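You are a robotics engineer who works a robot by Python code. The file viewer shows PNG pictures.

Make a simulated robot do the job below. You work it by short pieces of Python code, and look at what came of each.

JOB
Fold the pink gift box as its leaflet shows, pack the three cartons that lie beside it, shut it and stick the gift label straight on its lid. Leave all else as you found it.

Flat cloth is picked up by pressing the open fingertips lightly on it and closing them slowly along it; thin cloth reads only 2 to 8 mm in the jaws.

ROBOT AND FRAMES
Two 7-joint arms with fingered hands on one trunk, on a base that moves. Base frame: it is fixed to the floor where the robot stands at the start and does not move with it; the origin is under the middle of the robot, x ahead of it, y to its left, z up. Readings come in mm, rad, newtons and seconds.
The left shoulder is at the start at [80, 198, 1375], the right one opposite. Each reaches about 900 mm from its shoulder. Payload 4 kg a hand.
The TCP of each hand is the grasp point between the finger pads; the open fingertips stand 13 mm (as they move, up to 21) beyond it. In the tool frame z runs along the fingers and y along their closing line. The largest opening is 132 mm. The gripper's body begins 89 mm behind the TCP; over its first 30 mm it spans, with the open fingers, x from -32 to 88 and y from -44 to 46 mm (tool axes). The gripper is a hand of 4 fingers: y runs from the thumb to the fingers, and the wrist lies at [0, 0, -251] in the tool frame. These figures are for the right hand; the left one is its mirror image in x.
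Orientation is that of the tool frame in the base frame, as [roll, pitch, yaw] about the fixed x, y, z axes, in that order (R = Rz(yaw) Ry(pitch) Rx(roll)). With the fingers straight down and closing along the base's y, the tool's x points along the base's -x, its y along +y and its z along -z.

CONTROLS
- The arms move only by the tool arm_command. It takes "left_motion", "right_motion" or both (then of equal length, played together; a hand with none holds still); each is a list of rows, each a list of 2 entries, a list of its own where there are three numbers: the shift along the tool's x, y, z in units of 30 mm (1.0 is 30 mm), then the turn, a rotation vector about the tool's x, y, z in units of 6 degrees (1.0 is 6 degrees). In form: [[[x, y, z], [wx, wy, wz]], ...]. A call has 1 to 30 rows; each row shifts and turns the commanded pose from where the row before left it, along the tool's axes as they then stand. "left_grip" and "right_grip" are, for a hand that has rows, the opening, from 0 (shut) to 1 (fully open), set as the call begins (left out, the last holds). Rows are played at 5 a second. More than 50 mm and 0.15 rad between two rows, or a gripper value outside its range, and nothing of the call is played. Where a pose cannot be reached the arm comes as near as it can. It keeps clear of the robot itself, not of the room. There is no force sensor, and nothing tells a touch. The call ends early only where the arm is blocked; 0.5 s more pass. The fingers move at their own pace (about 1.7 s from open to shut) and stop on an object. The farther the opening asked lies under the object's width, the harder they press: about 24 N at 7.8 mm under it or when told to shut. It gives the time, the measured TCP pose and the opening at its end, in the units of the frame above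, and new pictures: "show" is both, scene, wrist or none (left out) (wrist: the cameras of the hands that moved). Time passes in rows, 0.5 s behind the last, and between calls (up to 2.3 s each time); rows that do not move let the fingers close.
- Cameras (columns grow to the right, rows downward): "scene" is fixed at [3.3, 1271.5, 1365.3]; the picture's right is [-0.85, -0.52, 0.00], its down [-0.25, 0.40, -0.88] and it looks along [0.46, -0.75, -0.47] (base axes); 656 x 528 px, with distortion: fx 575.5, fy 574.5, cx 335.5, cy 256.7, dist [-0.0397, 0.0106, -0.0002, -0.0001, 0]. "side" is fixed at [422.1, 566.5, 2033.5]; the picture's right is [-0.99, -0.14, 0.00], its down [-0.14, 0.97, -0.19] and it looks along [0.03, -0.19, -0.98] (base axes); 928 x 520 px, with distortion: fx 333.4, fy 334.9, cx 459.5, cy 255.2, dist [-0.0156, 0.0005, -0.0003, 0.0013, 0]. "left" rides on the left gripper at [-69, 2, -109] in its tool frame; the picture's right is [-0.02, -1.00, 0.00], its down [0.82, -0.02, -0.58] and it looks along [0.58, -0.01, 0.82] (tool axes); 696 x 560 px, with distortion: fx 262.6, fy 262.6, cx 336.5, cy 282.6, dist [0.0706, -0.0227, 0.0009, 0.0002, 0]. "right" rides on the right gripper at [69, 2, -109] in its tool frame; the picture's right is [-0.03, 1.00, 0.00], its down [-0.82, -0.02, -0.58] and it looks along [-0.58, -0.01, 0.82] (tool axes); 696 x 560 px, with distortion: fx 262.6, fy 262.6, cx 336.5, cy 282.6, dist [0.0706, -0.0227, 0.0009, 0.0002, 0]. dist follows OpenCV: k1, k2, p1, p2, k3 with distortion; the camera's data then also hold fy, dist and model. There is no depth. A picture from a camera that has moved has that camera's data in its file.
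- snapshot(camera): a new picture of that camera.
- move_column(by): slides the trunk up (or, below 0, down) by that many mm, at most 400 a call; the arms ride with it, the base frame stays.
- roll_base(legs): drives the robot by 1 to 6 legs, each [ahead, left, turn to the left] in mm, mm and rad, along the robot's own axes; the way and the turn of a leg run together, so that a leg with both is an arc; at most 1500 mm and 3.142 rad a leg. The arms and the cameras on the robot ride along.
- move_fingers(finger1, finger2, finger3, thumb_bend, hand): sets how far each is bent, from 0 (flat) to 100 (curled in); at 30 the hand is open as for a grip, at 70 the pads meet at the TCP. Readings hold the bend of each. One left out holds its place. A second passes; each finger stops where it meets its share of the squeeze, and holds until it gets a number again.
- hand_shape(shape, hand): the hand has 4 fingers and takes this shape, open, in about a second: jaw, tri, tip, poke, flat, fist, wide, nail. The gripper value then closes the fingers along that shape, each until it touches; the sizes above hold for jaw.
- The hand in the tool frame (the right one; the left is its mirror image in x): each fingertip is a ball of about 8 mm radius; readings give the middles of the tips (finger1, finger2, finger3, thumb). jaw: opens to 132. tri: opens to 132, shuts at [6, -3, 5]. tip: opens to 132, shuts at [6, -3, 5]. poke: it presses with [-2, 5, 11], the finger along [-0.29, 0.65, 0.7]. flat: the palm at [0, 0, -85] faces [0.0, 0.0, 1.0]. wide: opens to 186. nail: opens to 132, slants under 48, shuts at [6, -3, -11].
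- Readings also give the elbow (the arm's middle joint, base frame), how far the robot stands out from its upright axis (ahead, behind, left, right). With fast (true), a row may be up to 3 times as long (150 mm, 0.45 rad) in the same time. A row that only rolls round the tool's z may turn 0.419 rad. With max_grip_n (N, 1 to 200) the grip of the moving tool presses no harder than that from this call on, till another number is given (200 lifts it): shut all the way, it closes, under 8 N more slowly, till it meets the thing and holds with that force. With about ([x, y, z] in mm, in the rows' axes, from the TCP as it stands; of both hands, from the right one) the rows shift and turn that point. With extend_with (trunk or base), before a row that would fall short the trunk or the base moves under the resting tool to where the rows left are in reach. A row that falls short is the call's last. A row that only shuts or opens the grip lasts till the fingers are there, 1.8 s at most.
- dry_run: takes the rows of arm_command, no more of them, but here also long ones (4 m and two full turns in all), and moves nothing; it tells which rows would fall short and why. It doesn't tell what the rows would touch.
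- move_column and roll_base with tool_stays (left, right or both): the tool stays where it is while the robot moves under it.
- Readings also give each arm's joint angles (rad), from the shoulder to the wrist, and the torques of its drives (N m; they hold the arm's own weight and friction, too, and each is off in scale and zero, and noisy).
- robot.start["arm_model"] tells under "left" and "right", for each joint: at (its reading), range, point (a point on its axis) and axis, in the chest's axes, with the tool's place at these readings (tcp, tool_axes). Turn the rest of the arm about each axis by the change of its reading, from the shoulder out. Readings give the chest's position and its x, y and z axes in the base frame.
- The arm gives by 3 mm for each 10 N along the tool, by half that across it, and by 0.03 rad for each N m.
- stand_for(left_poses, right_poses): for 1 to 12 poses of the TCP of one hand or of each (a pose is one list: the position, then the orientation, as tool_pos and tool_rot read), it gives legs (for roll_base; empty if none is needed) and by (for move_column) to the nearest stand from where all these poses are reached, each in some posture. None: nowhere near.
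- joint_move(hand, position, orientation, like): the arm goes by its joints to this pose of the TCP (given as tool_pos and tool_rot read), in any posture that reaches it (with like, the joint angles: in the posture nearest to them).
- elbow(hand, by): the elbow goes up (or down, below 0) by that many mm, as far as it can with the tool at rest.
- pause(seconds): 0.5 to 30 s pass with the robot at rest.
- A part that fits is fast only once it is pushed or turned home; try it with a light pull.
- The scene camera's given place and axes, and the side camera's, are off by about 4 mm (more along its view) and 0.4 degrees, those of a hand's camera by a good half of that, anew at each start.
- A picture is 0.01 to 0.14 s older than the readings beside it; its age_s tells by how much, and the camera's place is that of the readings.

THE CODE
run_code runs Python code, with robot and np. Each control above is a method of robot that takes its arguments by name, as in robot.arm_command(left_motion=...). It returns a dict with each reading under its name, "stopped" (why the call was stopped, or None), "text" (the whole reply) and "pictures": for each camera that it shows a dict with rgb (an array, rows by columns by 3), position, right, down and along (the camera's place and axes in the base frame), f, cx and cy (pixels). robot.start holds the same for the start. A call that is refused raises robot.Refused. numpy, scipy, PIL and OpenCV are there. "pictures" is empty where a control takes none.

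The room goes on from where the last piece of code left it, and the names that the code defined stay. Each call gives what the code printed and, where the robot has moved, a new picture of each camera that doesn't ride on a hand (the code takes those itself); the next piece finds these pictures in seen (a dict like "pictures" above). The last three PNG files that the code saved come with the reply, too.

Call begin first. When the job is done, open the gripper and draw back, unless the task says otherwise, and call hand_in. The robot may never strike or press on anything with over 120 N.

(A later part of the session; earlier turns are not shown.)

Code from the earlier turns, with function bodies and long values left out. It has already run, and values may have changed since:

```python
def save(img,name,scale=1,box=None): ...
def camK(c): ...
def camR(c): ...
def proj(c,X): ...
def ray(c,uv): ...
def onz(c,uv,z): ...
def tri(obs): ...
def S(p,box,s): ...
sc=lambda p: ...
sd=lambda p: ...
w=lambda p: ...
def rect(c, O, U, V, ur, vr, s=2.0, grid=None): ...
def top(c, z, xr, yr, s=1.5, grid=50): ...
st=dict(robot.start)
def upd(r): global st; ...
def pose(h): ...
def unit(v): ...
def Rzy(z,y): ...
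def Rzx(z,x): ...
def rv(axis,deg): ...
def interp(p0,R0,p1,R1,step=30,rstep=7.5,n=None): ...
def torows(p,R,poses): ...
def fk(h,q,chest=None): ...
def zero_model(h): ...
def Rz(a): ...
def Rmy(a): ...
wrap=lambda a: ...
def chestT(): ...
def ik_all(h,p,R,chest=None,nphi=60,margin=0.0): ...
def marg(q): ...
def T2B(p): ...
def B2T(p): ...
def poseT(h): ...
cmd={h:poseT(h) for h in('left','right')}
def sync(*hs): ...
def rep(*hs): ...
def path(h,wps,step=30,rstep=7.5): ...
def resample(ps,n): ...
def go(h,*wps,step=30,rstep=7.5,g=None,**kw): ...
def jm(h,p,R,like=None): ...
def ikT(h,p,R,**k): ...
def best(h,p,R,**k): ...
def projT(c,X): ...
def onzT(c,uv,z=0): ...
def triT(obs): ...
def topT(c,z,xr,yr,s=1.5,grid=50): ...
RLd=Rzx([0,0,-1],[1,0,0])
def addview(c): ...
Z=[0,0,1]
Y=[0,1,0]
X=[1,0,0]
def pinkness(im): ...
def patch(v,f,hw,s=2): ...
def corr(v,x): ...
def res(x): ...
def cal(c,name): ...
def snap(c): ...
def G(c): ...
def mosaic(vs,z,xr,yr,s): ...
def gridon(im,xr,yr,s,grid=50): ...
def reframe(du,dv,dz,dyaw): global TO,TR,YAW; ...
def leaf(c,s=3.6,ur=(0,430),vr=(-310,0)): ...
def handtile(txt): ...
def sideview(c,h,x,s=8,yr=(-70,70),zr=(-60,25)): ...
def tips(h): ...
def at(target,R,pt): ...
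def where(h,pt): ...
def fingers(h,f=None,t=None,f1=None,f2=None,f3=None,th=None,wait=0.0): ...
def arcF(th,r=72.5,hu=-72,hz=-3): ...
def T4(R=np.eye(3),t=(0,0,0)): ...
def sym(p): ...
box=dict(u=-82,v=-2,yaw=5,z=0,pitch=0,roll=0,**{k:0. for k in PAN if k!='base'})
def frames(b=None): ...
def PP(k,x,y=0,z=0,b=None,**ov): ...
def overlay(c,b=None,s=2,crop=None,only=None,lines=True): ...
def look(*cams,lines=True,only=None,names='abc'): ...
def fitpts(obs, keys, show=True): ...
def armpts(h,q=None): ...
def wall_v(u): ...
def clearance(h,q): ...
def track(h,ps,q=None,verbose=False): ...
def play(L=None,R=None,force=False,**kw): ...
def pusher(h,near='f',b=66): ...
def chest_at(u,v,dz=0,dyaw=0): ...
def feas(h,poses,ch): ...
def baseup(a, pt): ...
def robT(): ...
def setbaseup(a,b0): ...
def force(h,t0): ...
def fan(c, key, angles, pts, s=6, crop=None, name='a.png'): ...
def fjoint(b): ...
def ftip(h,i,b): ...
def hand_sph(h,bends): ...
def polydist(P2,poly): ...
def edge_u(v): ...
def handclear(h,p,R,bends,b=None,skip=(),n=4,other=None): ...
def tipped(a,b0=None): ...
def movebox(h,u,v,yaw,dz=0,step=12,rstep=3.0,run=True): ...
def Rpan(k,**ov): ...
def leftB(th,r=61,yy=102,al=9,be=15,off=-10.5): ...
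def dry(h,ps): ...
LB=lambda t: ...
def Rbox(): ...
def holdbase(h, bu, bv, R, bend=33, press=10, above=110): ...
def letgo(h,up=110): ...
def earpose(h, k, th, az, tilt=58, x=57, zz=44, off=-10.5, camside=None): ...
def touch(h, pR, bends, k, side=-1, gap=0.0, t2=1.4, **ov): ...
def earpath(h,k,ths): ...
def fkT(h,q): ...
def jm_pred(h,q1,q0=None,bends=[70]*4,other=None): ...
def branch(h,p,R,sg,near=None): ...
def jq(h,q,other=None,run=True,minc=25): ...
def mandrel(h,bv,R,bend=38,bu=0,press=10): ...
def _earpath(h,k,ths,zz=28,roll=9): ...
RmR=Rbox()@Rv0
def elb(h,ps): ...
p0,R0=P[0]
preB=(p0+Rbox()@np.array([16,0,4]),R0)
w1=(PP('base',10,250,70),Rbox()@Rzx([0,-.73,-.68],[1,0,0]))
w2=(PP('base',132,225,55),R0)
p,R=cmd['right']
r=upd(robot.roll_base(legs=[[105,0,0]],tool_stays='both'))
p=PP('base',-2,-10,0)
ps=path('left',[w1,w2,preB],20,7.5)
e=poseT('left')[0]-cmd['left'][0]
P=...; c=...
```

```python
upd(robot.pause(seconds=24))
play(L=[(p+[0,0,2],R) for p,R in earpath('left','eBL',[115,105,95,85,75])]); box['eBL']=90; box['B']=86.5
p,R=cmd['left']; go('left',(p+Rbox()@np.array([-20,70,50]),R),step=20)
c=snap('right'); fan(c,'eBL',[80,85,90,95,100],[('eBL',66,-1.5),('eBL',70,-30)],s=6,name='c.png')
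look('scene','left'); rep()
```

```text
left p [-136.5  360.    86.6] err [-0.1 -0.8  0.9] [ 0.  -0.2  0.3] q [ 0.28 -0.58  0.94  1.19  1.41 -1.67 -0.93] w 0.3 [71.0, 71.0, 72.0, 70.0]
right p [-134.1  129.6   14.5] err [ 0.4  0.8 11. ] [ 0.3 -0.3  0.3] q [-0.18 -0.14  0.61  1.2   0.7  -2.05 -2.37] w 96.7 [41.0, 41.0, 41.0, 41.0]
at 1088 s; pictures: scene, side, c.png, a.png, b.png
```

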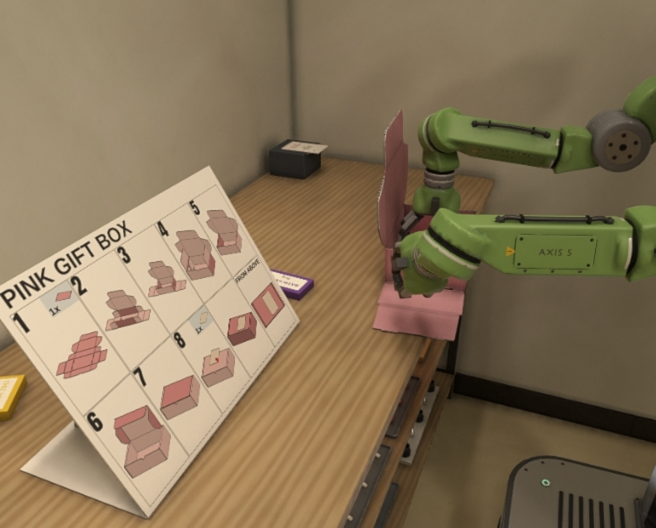

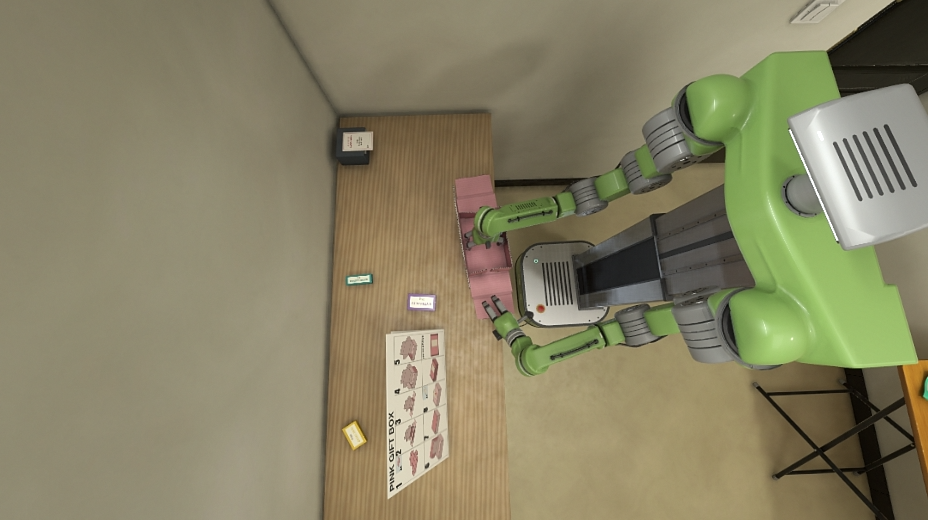

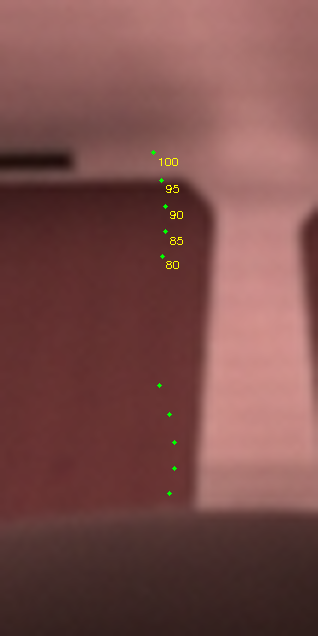

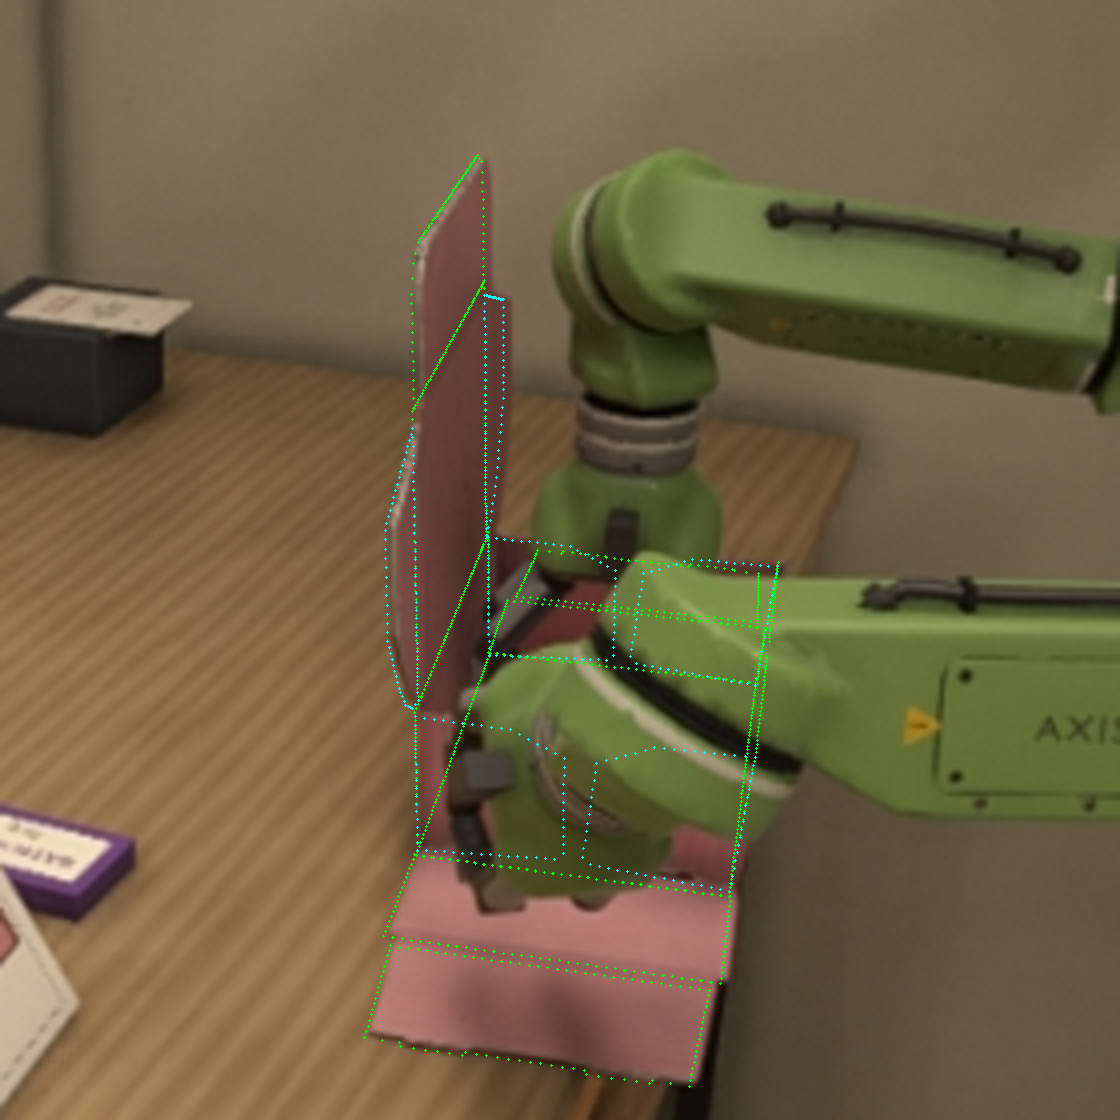

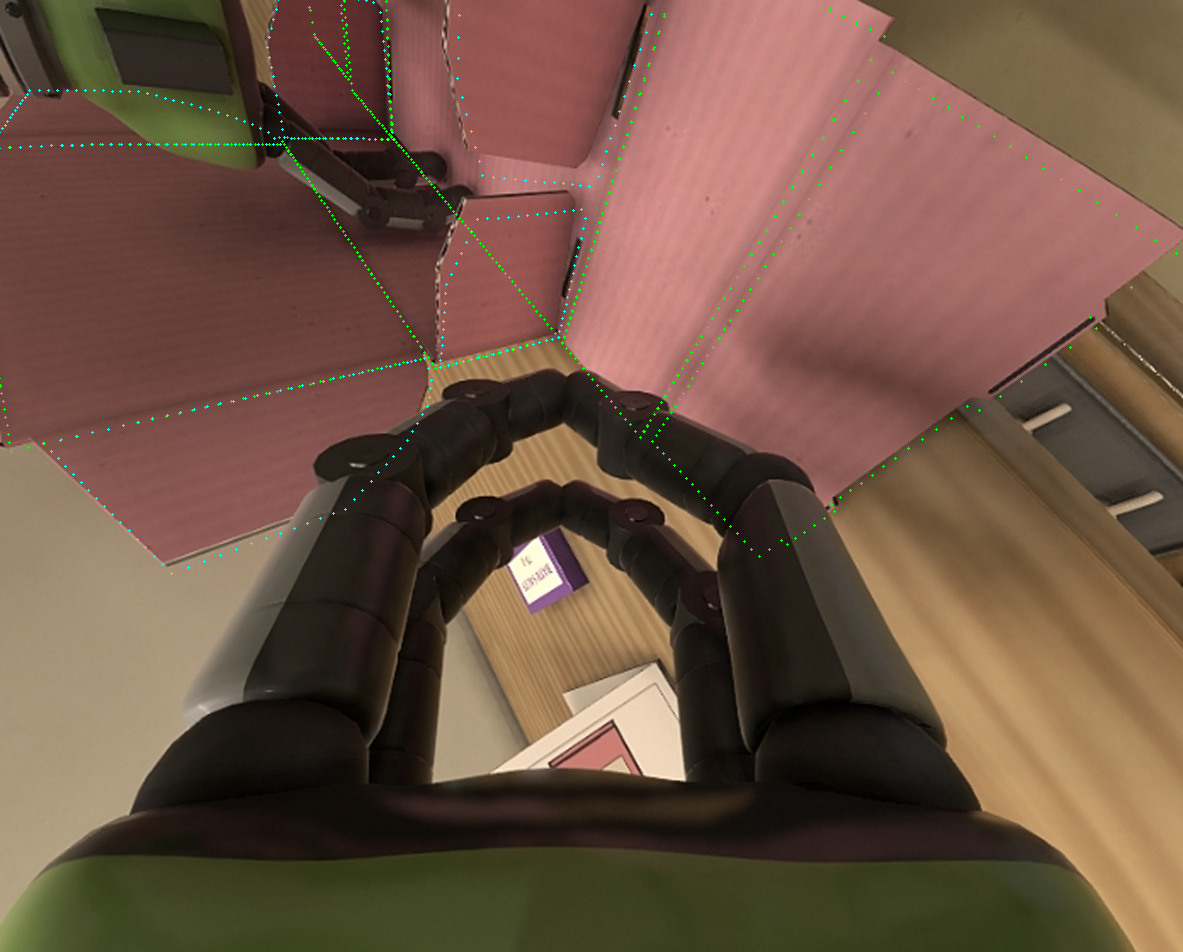

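```python
box.update(u=-136,eFL=91,eBL=93,eFR=91,eBR=92,B=87.5,F=86)
c=snap('side')
print('legs',[onzT(c,uv,-802).round() for uv in [(757,385),(775,478),(825,312)]],'top',[onzT(c,uv,-50).round() for uv in [(900,362),(915,500)]])
def wallpose(h,th,r=56,ins=24,pitch=None,psi=None,b=None):
    s=1 if h=='left' else -1; k='oL' if s>0 else 'oR'
    pitch=np.interp(th,[0,30,90],[18,20,35]) if pitch is None else pitch
    psi=np.interp(th,[0,30,90],[0,6,14]) if psi is None else psi
    z=Rbox()@rv(Z,-s*psi)@rv(Y,pitch)@X; M=Rpan(k,**{k:th})
    R=Rzx(z,M[:,2]*s)          # camera on the outer side
    ys=np.sign(M[:,1]@(Rbox()@-X))
    tgt=PP(k,r,ys*(75-ins),-10,**{k:th})
    return touch(h,at(tgt,R,[18*s,0,5]),[70]*4,k,**{k:th})
for th in (0,10,20,30,45,60,75,90):
    pR=wallpose('left',th); print(th,pR[0].round(),handclear('left',*pR,[70]*4,b=dict(box,oL=th),other=(*poseT('right'),[41]*4),n=4))
PS=[wallpose('left',t) for t in (0,30,60,90)]
for u,v,dz in [(-700,250,-4),(-700,170,-100),(-750,170,-100),(-750,170,-160)]:
    ch=chest_at(u,v,dz); print(u,v,dz,feas('left',PS,ch),feas('right',[poseT('right')],ch),[ikT('left',*x,chest=ch,nphi=40)[:,1].max().round(2) for x in PS])
```

```text
legs [array([-1742.,   885.,  -802.]), array([-1741.,  1380.,  -802.]), array([-2255.,   495.,  -802.])] top [array([-1676.,   664.,   -50.]), array([-1598.,  1128.,   -50.])]
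Traceback (most recent call last):
  File "code110", line 15, in <module>
    pR=wallpose('left',th); print(th,pR[0].round(),handclear('left',*pR,[70]*4,b=dict(box,oL=th),other=(*poseT('right'),[41]*4),n=4))
  File "code110", line 11, in wallpose
    ys=np.sign(M[:,1]@(Rbox()@-X))
                              ^^
TypeError: bad operand type for unary -: 'list'
at 1088 s; pictures: none, as the robot has not moved
```

```python
def wallpose(h,th,r=56,ins=24,pitch=None,psi=None):
    s=1 if h=='left' else -1; k='oL' if s>0 else 'oR'
    pitch=np.interp(th,[0,30,90],[18,20,35]) if pitch is None else pitch
    psi=np.interp(th,[0,30,90],[0,6,14]) if psi is None else psi
    z=Rbox()@rv(Z,-s*psi)@rv(Y,pitch)@np.array(X,float); M=Rpan(k,**{k:th})
    R=Rzx(z,M[:,2]*s)          # camera on the outer side
    ys=-np.sign(M[:,1]@Rbox()[:,0])
    tgt=PP(k,r,ys*(75-ins),-10,**{k:th})
    return touch(h,(at(tgt,R,[18*s,0,5])[0],R),[70]*4,k,**{k:th})
for th in (0,10,20,30,45,60,75,90):
    pR=wallpose('left',th); print(th,pR[0].round(),handclear('left',*pR,[70]*4,b=dict(box,oL=th),other=(*poseT('right'),[41]*4),n=4))
PS=[wallpose('left',t) for t in (0,30,60,90)]
for u,v,dz in [(-700,250,-4),(-700,170,-100),(-750,170,-100),(-750,170,-160)]:
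    ch=chest_at(u,v,dz); print(u,v,dz,feas('left',PS,ch),feas('right',[poseT('right')],ch),[ikT('left',*x,chest=ch,nphi=40)[:,1].max().round(2) for x in PS])
```

```text
0 [-214.  304.  -35.] [(-1, 'oL', 'f1l1'), (1, 'iL', 'f2l1'), (1, 'sL', 'f2l1'), (13, 'table', 'tip1')]
10 [-215.  310.  -24.] [(-1, 'iL', 'f2l1'), (-1, 'oL', 'f1l1'), (1, 'sL', 'f2l1'), (14, 'table', 'tip1')]
20 [-215.  314.  -11.] [(-2, 'iL', 'f2l1'), (-1, 'oL', 'f1l1'), (0, 'sL', 'f2l1'), (15, 'table', 'tip1')]
30 [-214.  315.    2.] [(-3, 'iL', 'f2l1'), (-1, 'oL', 'f1l1'), (1, 'sL', 'f2l1'), (18, 'table', 'tip1')]
45 [-213.  312.   20.] [(-5, 'iL', 'f2l1'), (0, 'oL', 'f1l1'), (1, 'sL', 'f2l2'), (24, 'table', 'tip3')]
60 [-210.  303.   37.] [(-4, 'iL', 'f2l1'), (-1, 'oL', 'f1l2'), (0, 'sL', 'f2l2'), (22, 'eFL', 'f1l1')]
75 [-206.  291.   49.] [(-1, 'iL', 'f2l1'), (-1, 'oL', 'f2l2'), (0, 'sL', 'f2l2'), (15, 'eFL', 'f1l2')]
90 [-202.  278.   57.] [(-1, 'oL', 'tip1'), (1, 'sL', 'f2l2'), (2, 'iL', 'f2l2'), (4, 'eFL', 'tip1')]
-700 250 -4 [(0.73, 396), (0.73, 389), (0.71, 388), (0.7, 388)] [(0.55, 151)] [np.float64(-0.24), np.float64(-0.42), np.float64(-0.45), np.float64(-0.45)]
-700 170 -100 [(0.6, 396), (0.46, 389), (0.42, 388), (0.45, 388)] [(0.66, 151)] [np.float64(-0.55), np.float64(-0.26), np.float64(-0.29), np.float64(-0.5)]
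-750 170 -100 [(0.64, 396), (0.61, 389), (0.67, 388), (0.38, 388)] [(0.7, 151)] [np.float64(-0.51), np.float64(-0.54), np.float64(-0.48), np.float64(-0.44)]
-750 170 -160 [(0.7, 396), (0.56, 389), (0.56, 388), (0.45, 388)] [(0.54, 152)] [np.float64(-0.45), np.float64(-0.4), np.float64(-0.33), np.float64(-0.31)]
at 1088 s; pictures: none, as the robot has not moved
```

```python
def wallpose(h,th,r=52,ins=24,pitch=None,psi=None,lag=7):
    s=1 if h=='left' else -1; k='oL' if s>0 else 'oR'
    pitch=np.interp(th,[0,30,90],[18,20,35]) if pitch is None else pitch
    psi=np.interp(th,[0,30,90],[0,6,14]) if psi is None else psi
    z=Rbox()@rv(Z,-s*psi)@rv(Y,pitch)@np.array(X,float); M=Rpan(k,**{k:th})
    R=Rzx(z,Rpan(k,**{k:th-lag})[:,2]*s)          # camera on the outer side
    ys=-np.sign(M[:,1]@Rbox()[:,0])
    tgt=PP(k,r,ys*(75-ins),-10,**{k:th})
    return touch(h,at(tgt,R,[18*s,0,5]),[70]*4,k,**{k:th})
def unload(h,up=18):
    p,R=cmd[h]; go(h,(p+[0,0,up],R),step=5); sync(h)
def repress(h,bu,bv,R,press=10):
    p=PP('base',bu,bv,0); go(h,(p+[0,0,18],R),step=8); go(h,(p+[0,0,13.5-press],R),step=3); rep(h)
unload('right'); fingers('right',46,46)
r=upd(robot.roll_base(legs=[[-135,0,0]],tool_stays='both')); print(r['stopped']); sync(); print(robT())
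r=upd(robot.move_column(by=-50,tool_stays='both')); print(r['stopped']); sync(); print(robT())
repress('right',0,-5,RmR)
p0,R0=wallpose('left',0); preW=(p0+[-25,0,-10],R0)
ps=path('left',[(np.array([-260,340,70.]),Rbox()@Rzx([.6,-.35,-.72],[1,0,0.3])),(preW[0]+[-15,0,45],R0),preW],22,7)
print([handclear('left',*x,[70]*4,n=1)[0] for x in ps]); print(elb('left',ps),track('left',ps),dry('left',ps))
```

```text
None
(array([-737.9,  250.8]), np.float64(0.2), -3.099999999999909)
None
(array([-737.8,  250.8]), np.float64(0.2), -47.5)
right p [-134.   134.7   14.1] err [ 1.4  0.7 10.6] [ 0.4 -0.2  0.4] q [-0.15  0.46  0.35  0.83  0.67 -2.01 -2.43] w 83.8 [44.0, 47.0, 47.0, 46.0]
[(60, 'iL', 'f3l2'), (58, 'iL', 'f3l2'), (55, 'iL', 'f3l2'), (53, 'iL', 'f3l2'), (51, 'iL', 'tip3'), (53, 'iL', 'tip3'), (60, 'iL', 'tip3'), (48, 'oL', 'tip3'), (36, 'oL', 'tip3'), (27, 'oL', 'tip3'), (22, 'oL', 'tip3'), (18, 'oL', 'tip2'), (10, 'oL', 'tip2'), (1, 'oL', 'tip1'), (8, 'oL', 'f1l2'), (19, 'oL', 'f1l2')]
every row is in reach
[np.float64(-0.18), np.float64(-0.35), np.float64(-0.5), np.float64(-0.63), np.float64(-0.73), np.float64(-0.81), np.float64(-0.86), np.float64(-0.88), np.float64(-0.87), np.float64(-0.83), np.float64(-0.76), np.float64(-0.66), np.float64(-0.52), np.float64(-0.52), np.float64(-0.5), np.float64(-0.46)] ({'side': 624, 'back': 626, 'table': 157, 'leaf': 279}, array([-0.77, -0.39,  0.56,  0.9 , -1.35, -0.95,  0.77])) True
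at 1097 s; pictures: scene, side
```

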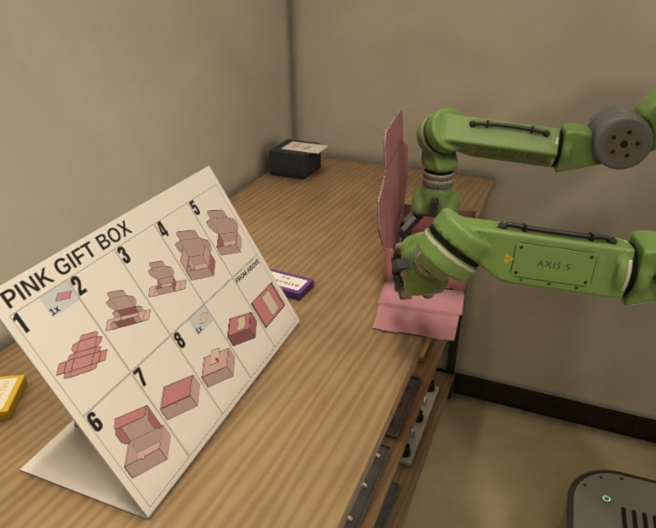

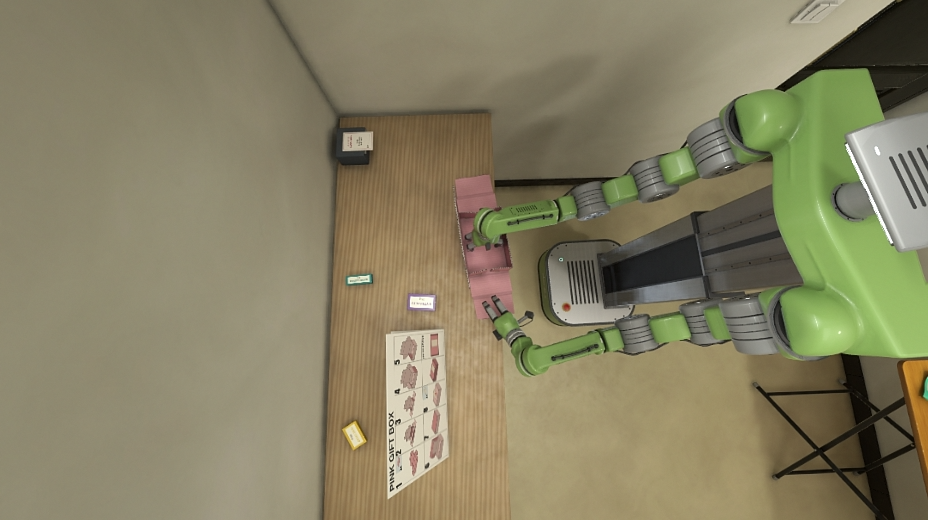

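```python
Ra=Rbox()@rv(Y,-10)@RLd; Rb=Rbox()@rv(Y,-35)@RLd
ps=path('left',[(np.array([-190,325,85.]),Ra),(np.array([-275,310,45.]),Ra),(np.array([-272,305,-40.]),Rb),(preW[0]+[-15,0,0],R0),preW],22,7)
print(len(ps),[handclear('left',*x,[70]*4,n=1,other=(*poseT('right'),[46]*4))[0] for x in ps]); print(np.array(elb('left',ps)),track('left',ps),dry('left',ps))
```

```text
24 [(59, 'dL', 'f1l1'), (59, 'dL', 'f1l1'), (61, 'dL', 'f1l1'), (65, 'dL', 'f1l1'), (63, 'eFL', 'f0l2'), (57, 'eFL', 'f0l2'), (51, 'eFL', 'f0l1'), (45, 'eFL', 'f0l1'), (40, 'F', 'f0l1'), (36, 'F', 'f0l1'), (33, 'F', 'f1l1'), (30, 'F', 'f1l1'), (34, 'F', 'f1l1'), (27, 'oL', 'tip2'), (17, 'oL', 'tip2'), (20, 'oL', 'f2l2'), (30, 'oL', 'f1l1'), (29, 'oL', 'f1l2'), (28, 'oL', 'f1l2'), (27, 'oL', 'f1l2'), (26, 'oL', 'f1l2'), (26, 'oL', 'f1l2'), (26, 'oL', 'f1l2'), (19, 'oL', 'f1l2')]
every row is in reach
[-0.09 -0.08 -0.03 -0.09 -0.12 -0.13 -0.12 -0.1  -0.16 -0.22 -0.27 -0.32 -0.36 -0.45 -0.5  -0.52 -0.48 -0.54 -0.58 -0.58 -0.55 -0.5  -0.42 -0.39] ({'side': 624, 'back': 604, 'table': 167, 'leaf': 269}, array([-0.77, -0.21,  0.13,  1.23, -1.27, -0.95,  0.66])) True
at 1097 s; pictures: scene, side
```

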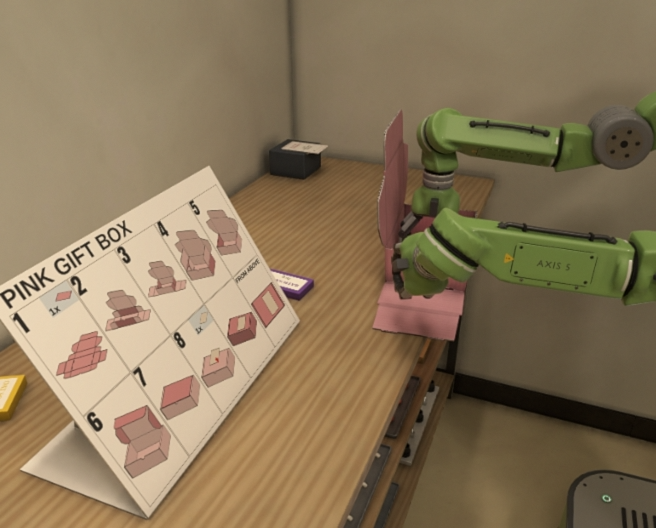

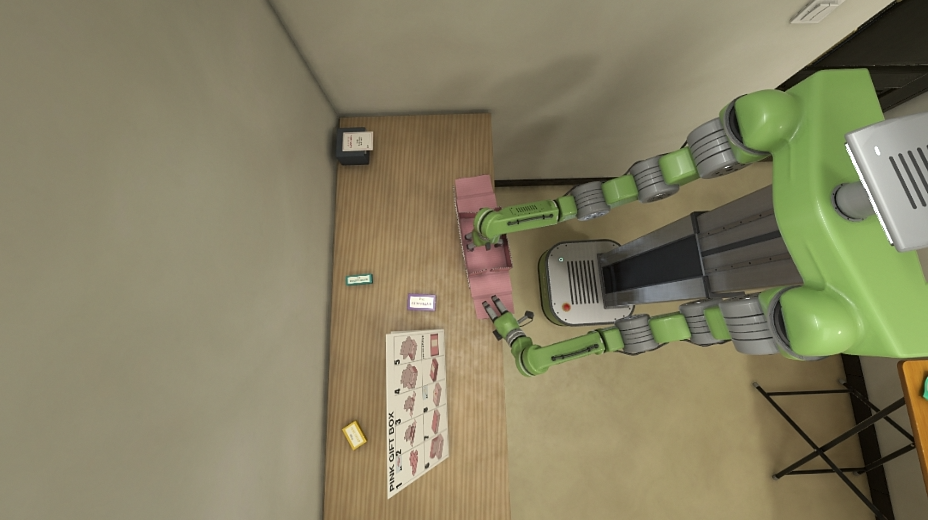

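```python
play(L=ps); rep(); print(B2T(st['left_elbow']))
look('scene','side','left')
```

```text
left p [-241.2  298.6  -46.1] err [-2.5  0.5  2.8] [ 0.  -0.1  0.3] q [-0.78 -0.27  0.26  1.16 -1.28 -0.96  0.68] w 0.3 [71.0, 71.0, 72.0, 70.0]
right p [-134.6  134.3   14.8] err [ 0.9  0.3 11.3] [-0.   0.3  0.3] q [-0.15  0.47  0.35  0.82  0.67 -2.02 -2.42] w 81.5 [45.0, 41.0, 46.0, 45.0]
[-663.25  454.76  188.4 ]
at 1102 s; pictures: scene, side, a.png, b.png, c.png
```

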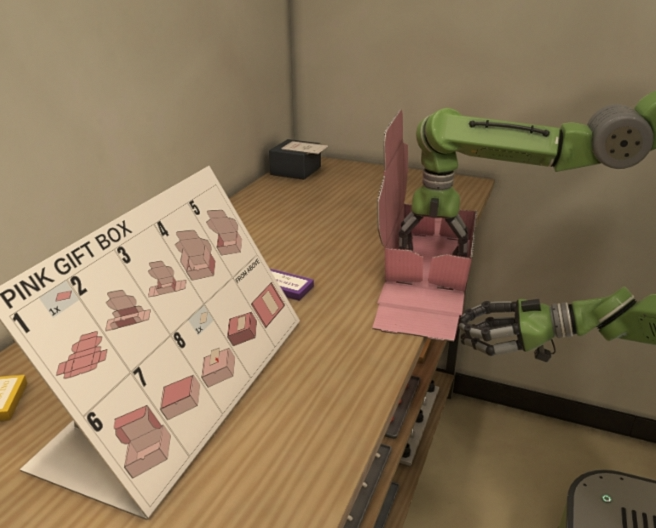

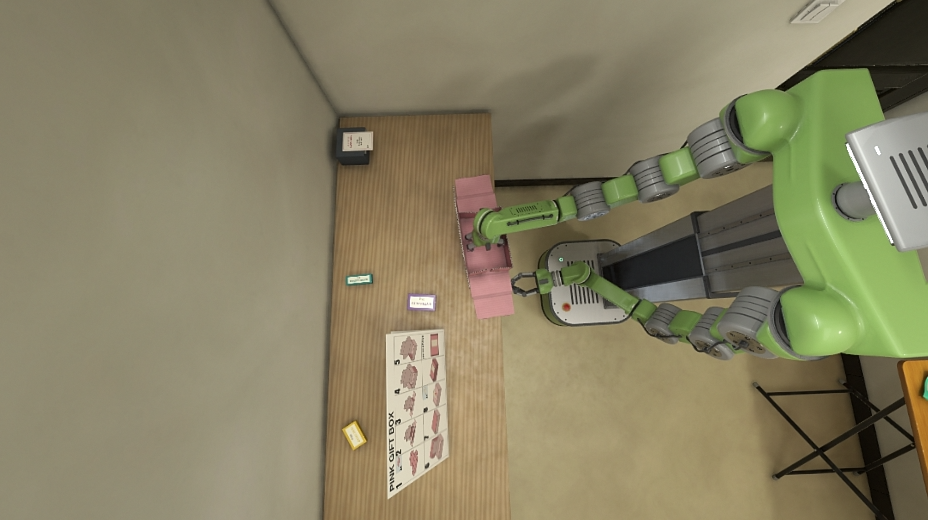

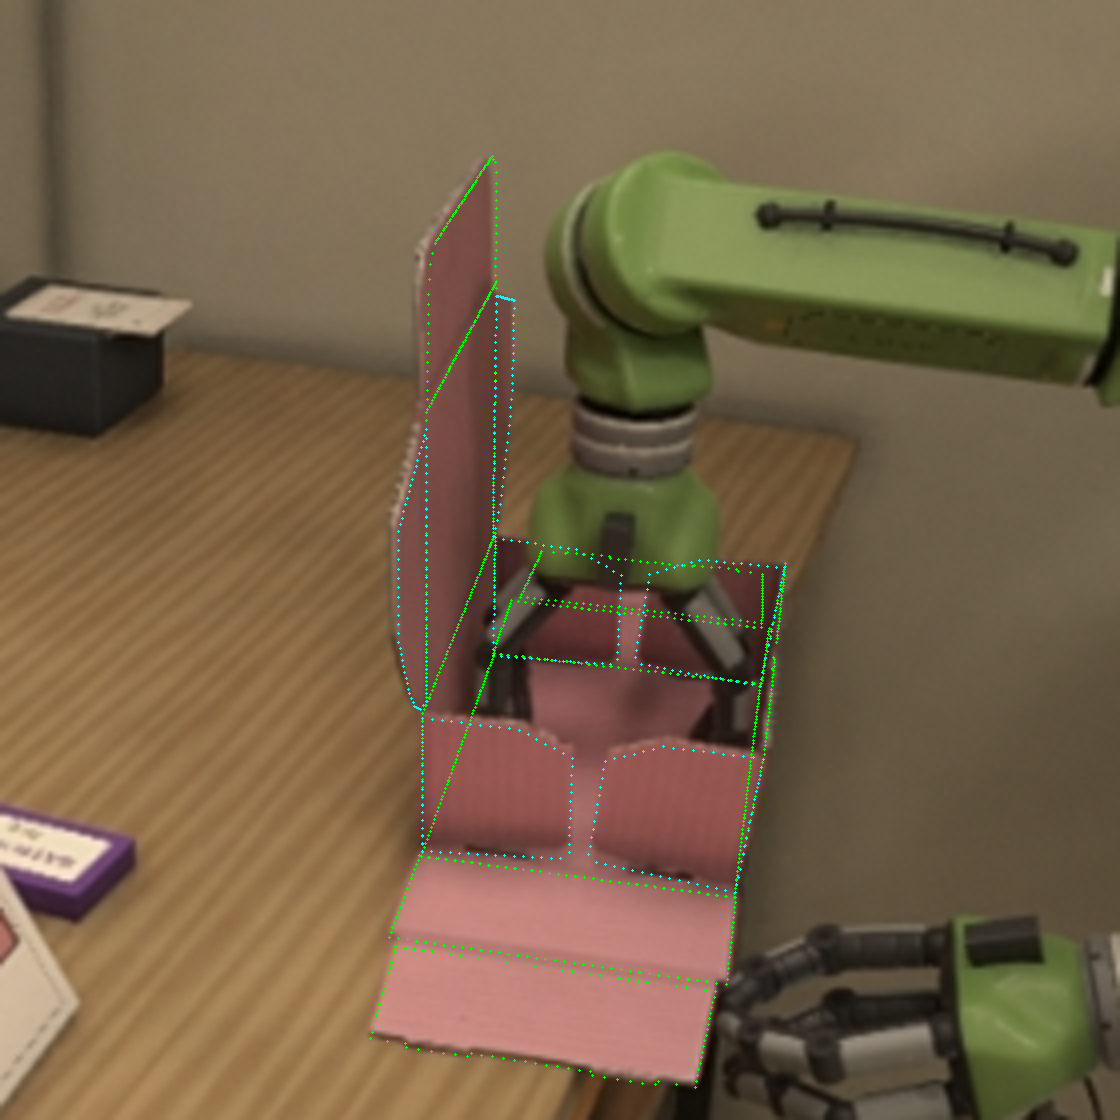

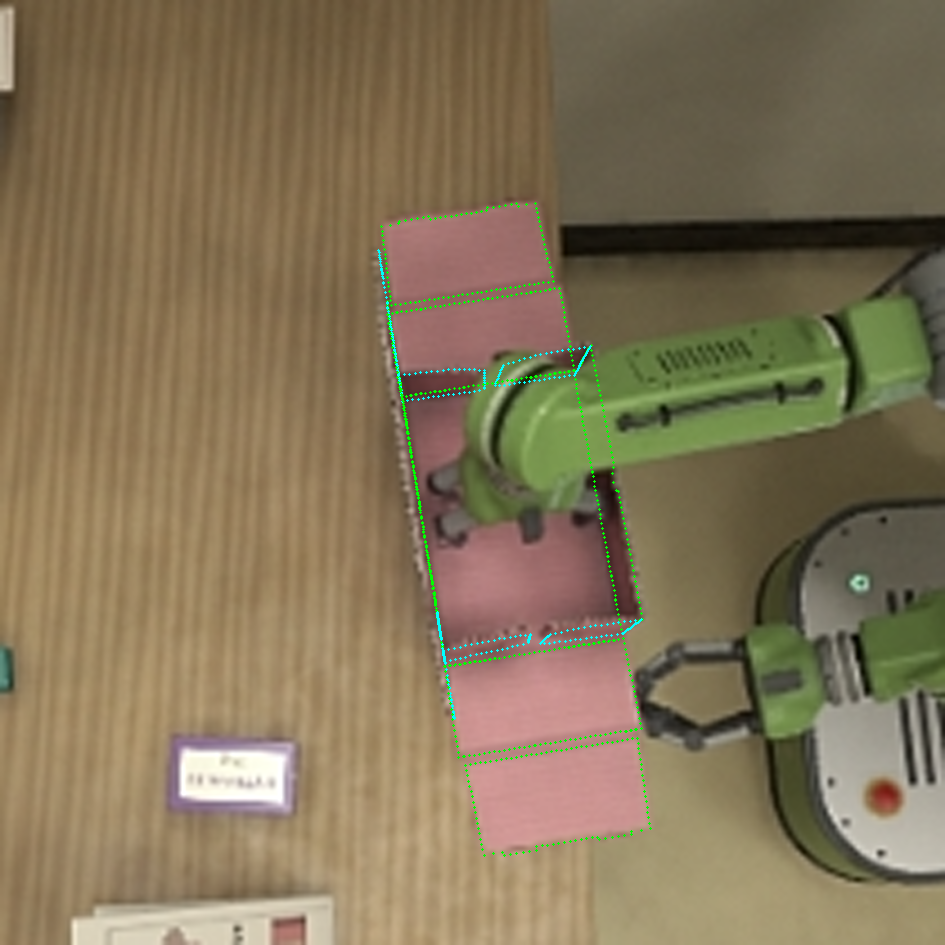

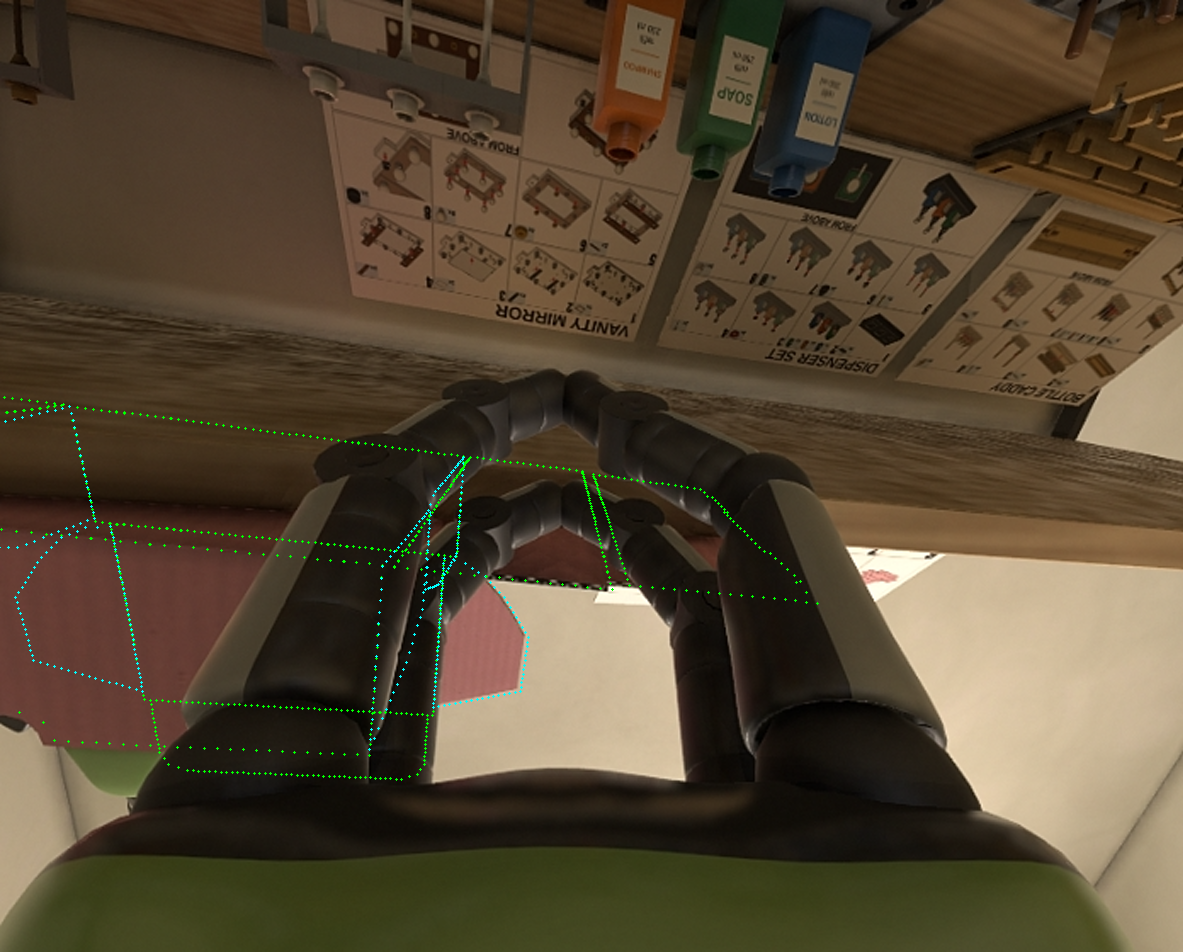

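```python
box['u']=-135
P=[wallpose('left',t) for t in range(0,61,4)]
go('left',(P[0][0]+[0,0,-7],P[0][1]),step=8); play(L=P); rep(); box['oL']=60
look('scene','side','right')
```

```text
left p [-210.8  302.7   32. ] err [-1.   0.2  1.2] [ 0.3 -0.1  0.2] q [-0.54 -0.7   0.94  1.16 -0.73 -0.62 -1.29] w 0.3 [71.0, 71.0, 72.0, 70.0]
right p [-134.3  134.3   14.8] err [ 1.2  0.3 11.3] [-0.1  0.3  0.3] q [-0.15  0.47  0.35  0.82  0.67 -2.02 -2.42] w 81.3 [45.0, 41.0, 46.0, 45.0]
at 1108 s; pictures: scene, side, a.png, b.png, c.png
```

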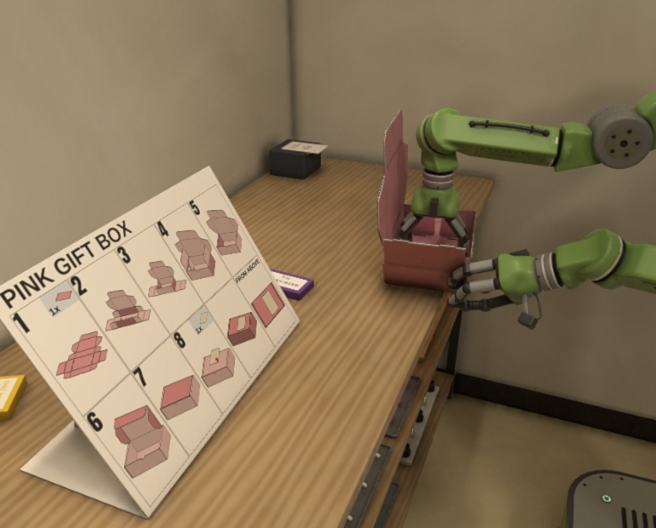

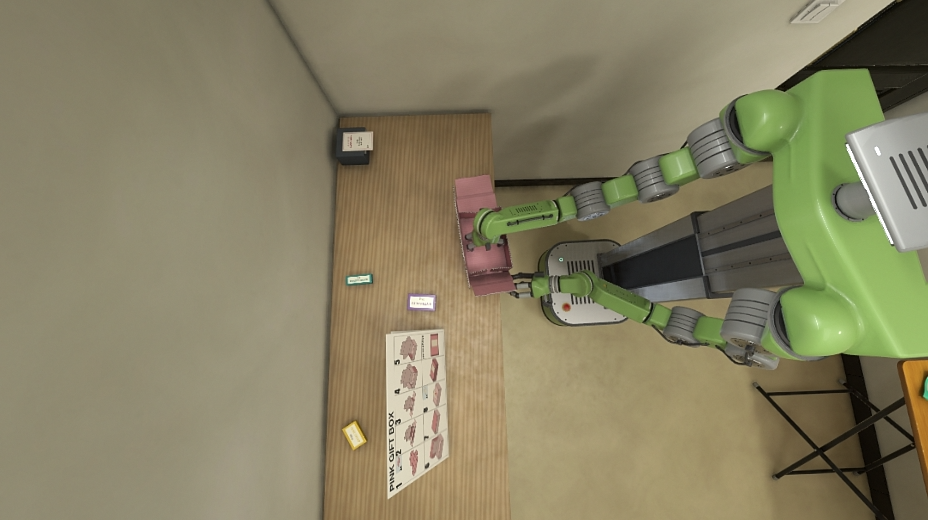

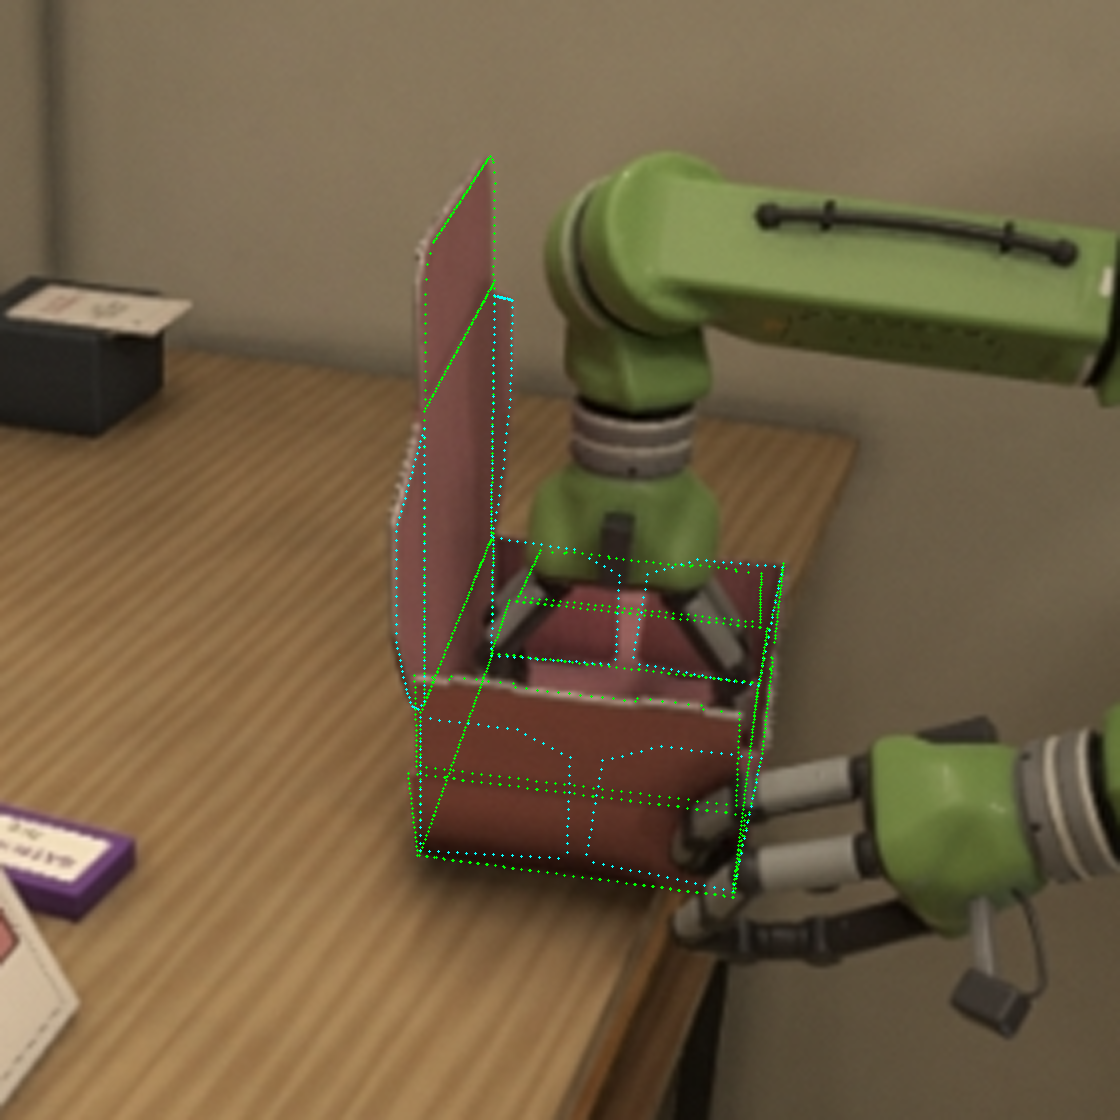

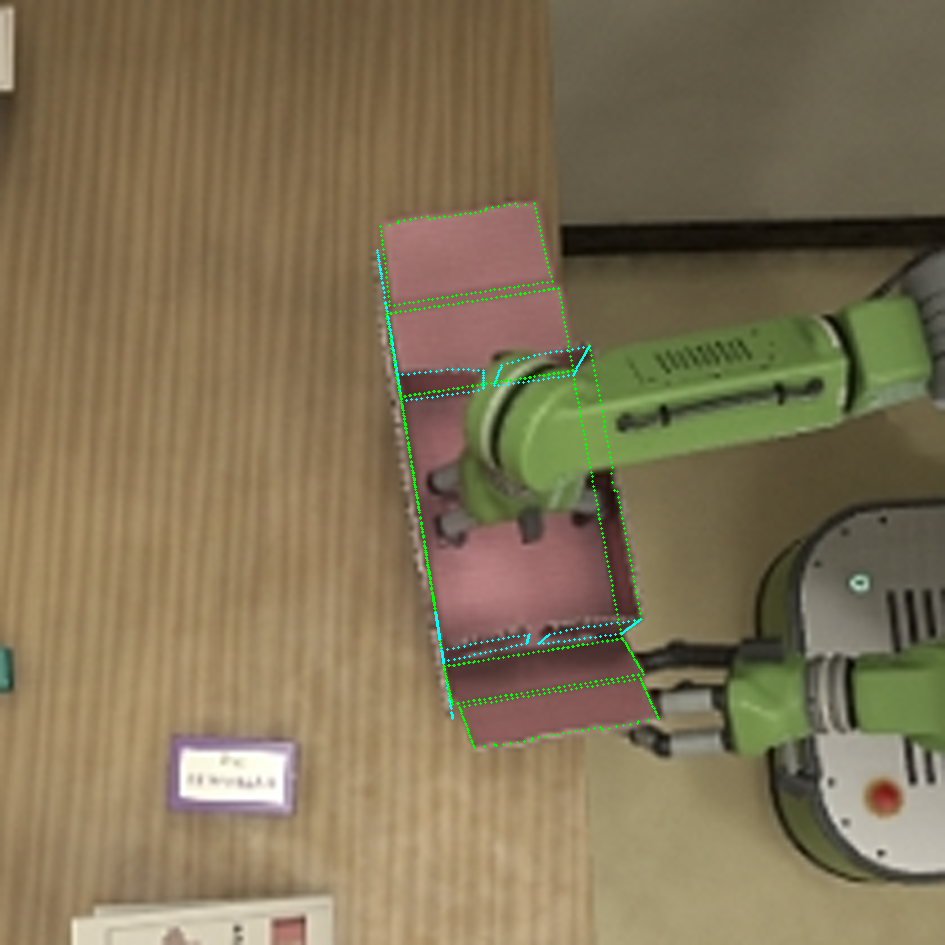

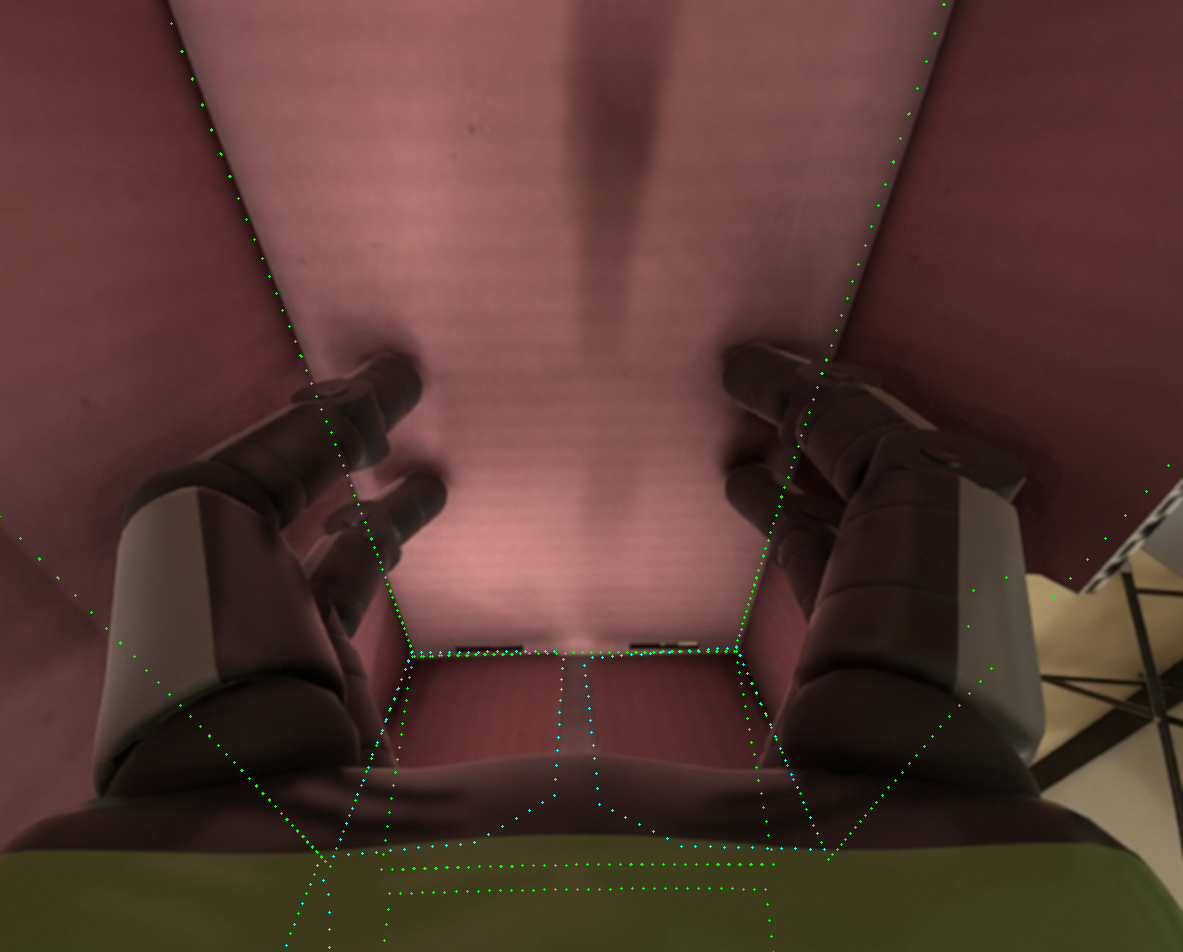

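```python
P=[wallpose('left',t,ins=np.interp(t,[60,90],[24,42])) for t in list(range(64,89,4))+[90,92]]
play(L=P); rep(); box['oL']=90
look('scene','side')
```

```text
left p [-184.5  276.7   54.3] err [-0.3 -1.5  2.2] [-0.1 -0.   0. ] q [-0.49 -0.71  1.23  0.96 -0.33 -0.7  -2.12] w 0.3 [71.0, 71.0, 72.0, 70.0]
right p [-134.5  134.3   14.8] err [ 1.   0.2 11.3] [-0.1  0.2  0.3] q [-0.15  0.47  0.35  0.82  0.67 -2.02 -2.42] w 81.2 [46.0, 41.0, 46.0, 45.0]
at 1110 s; pictures: scene, side, a.png, b.png
```

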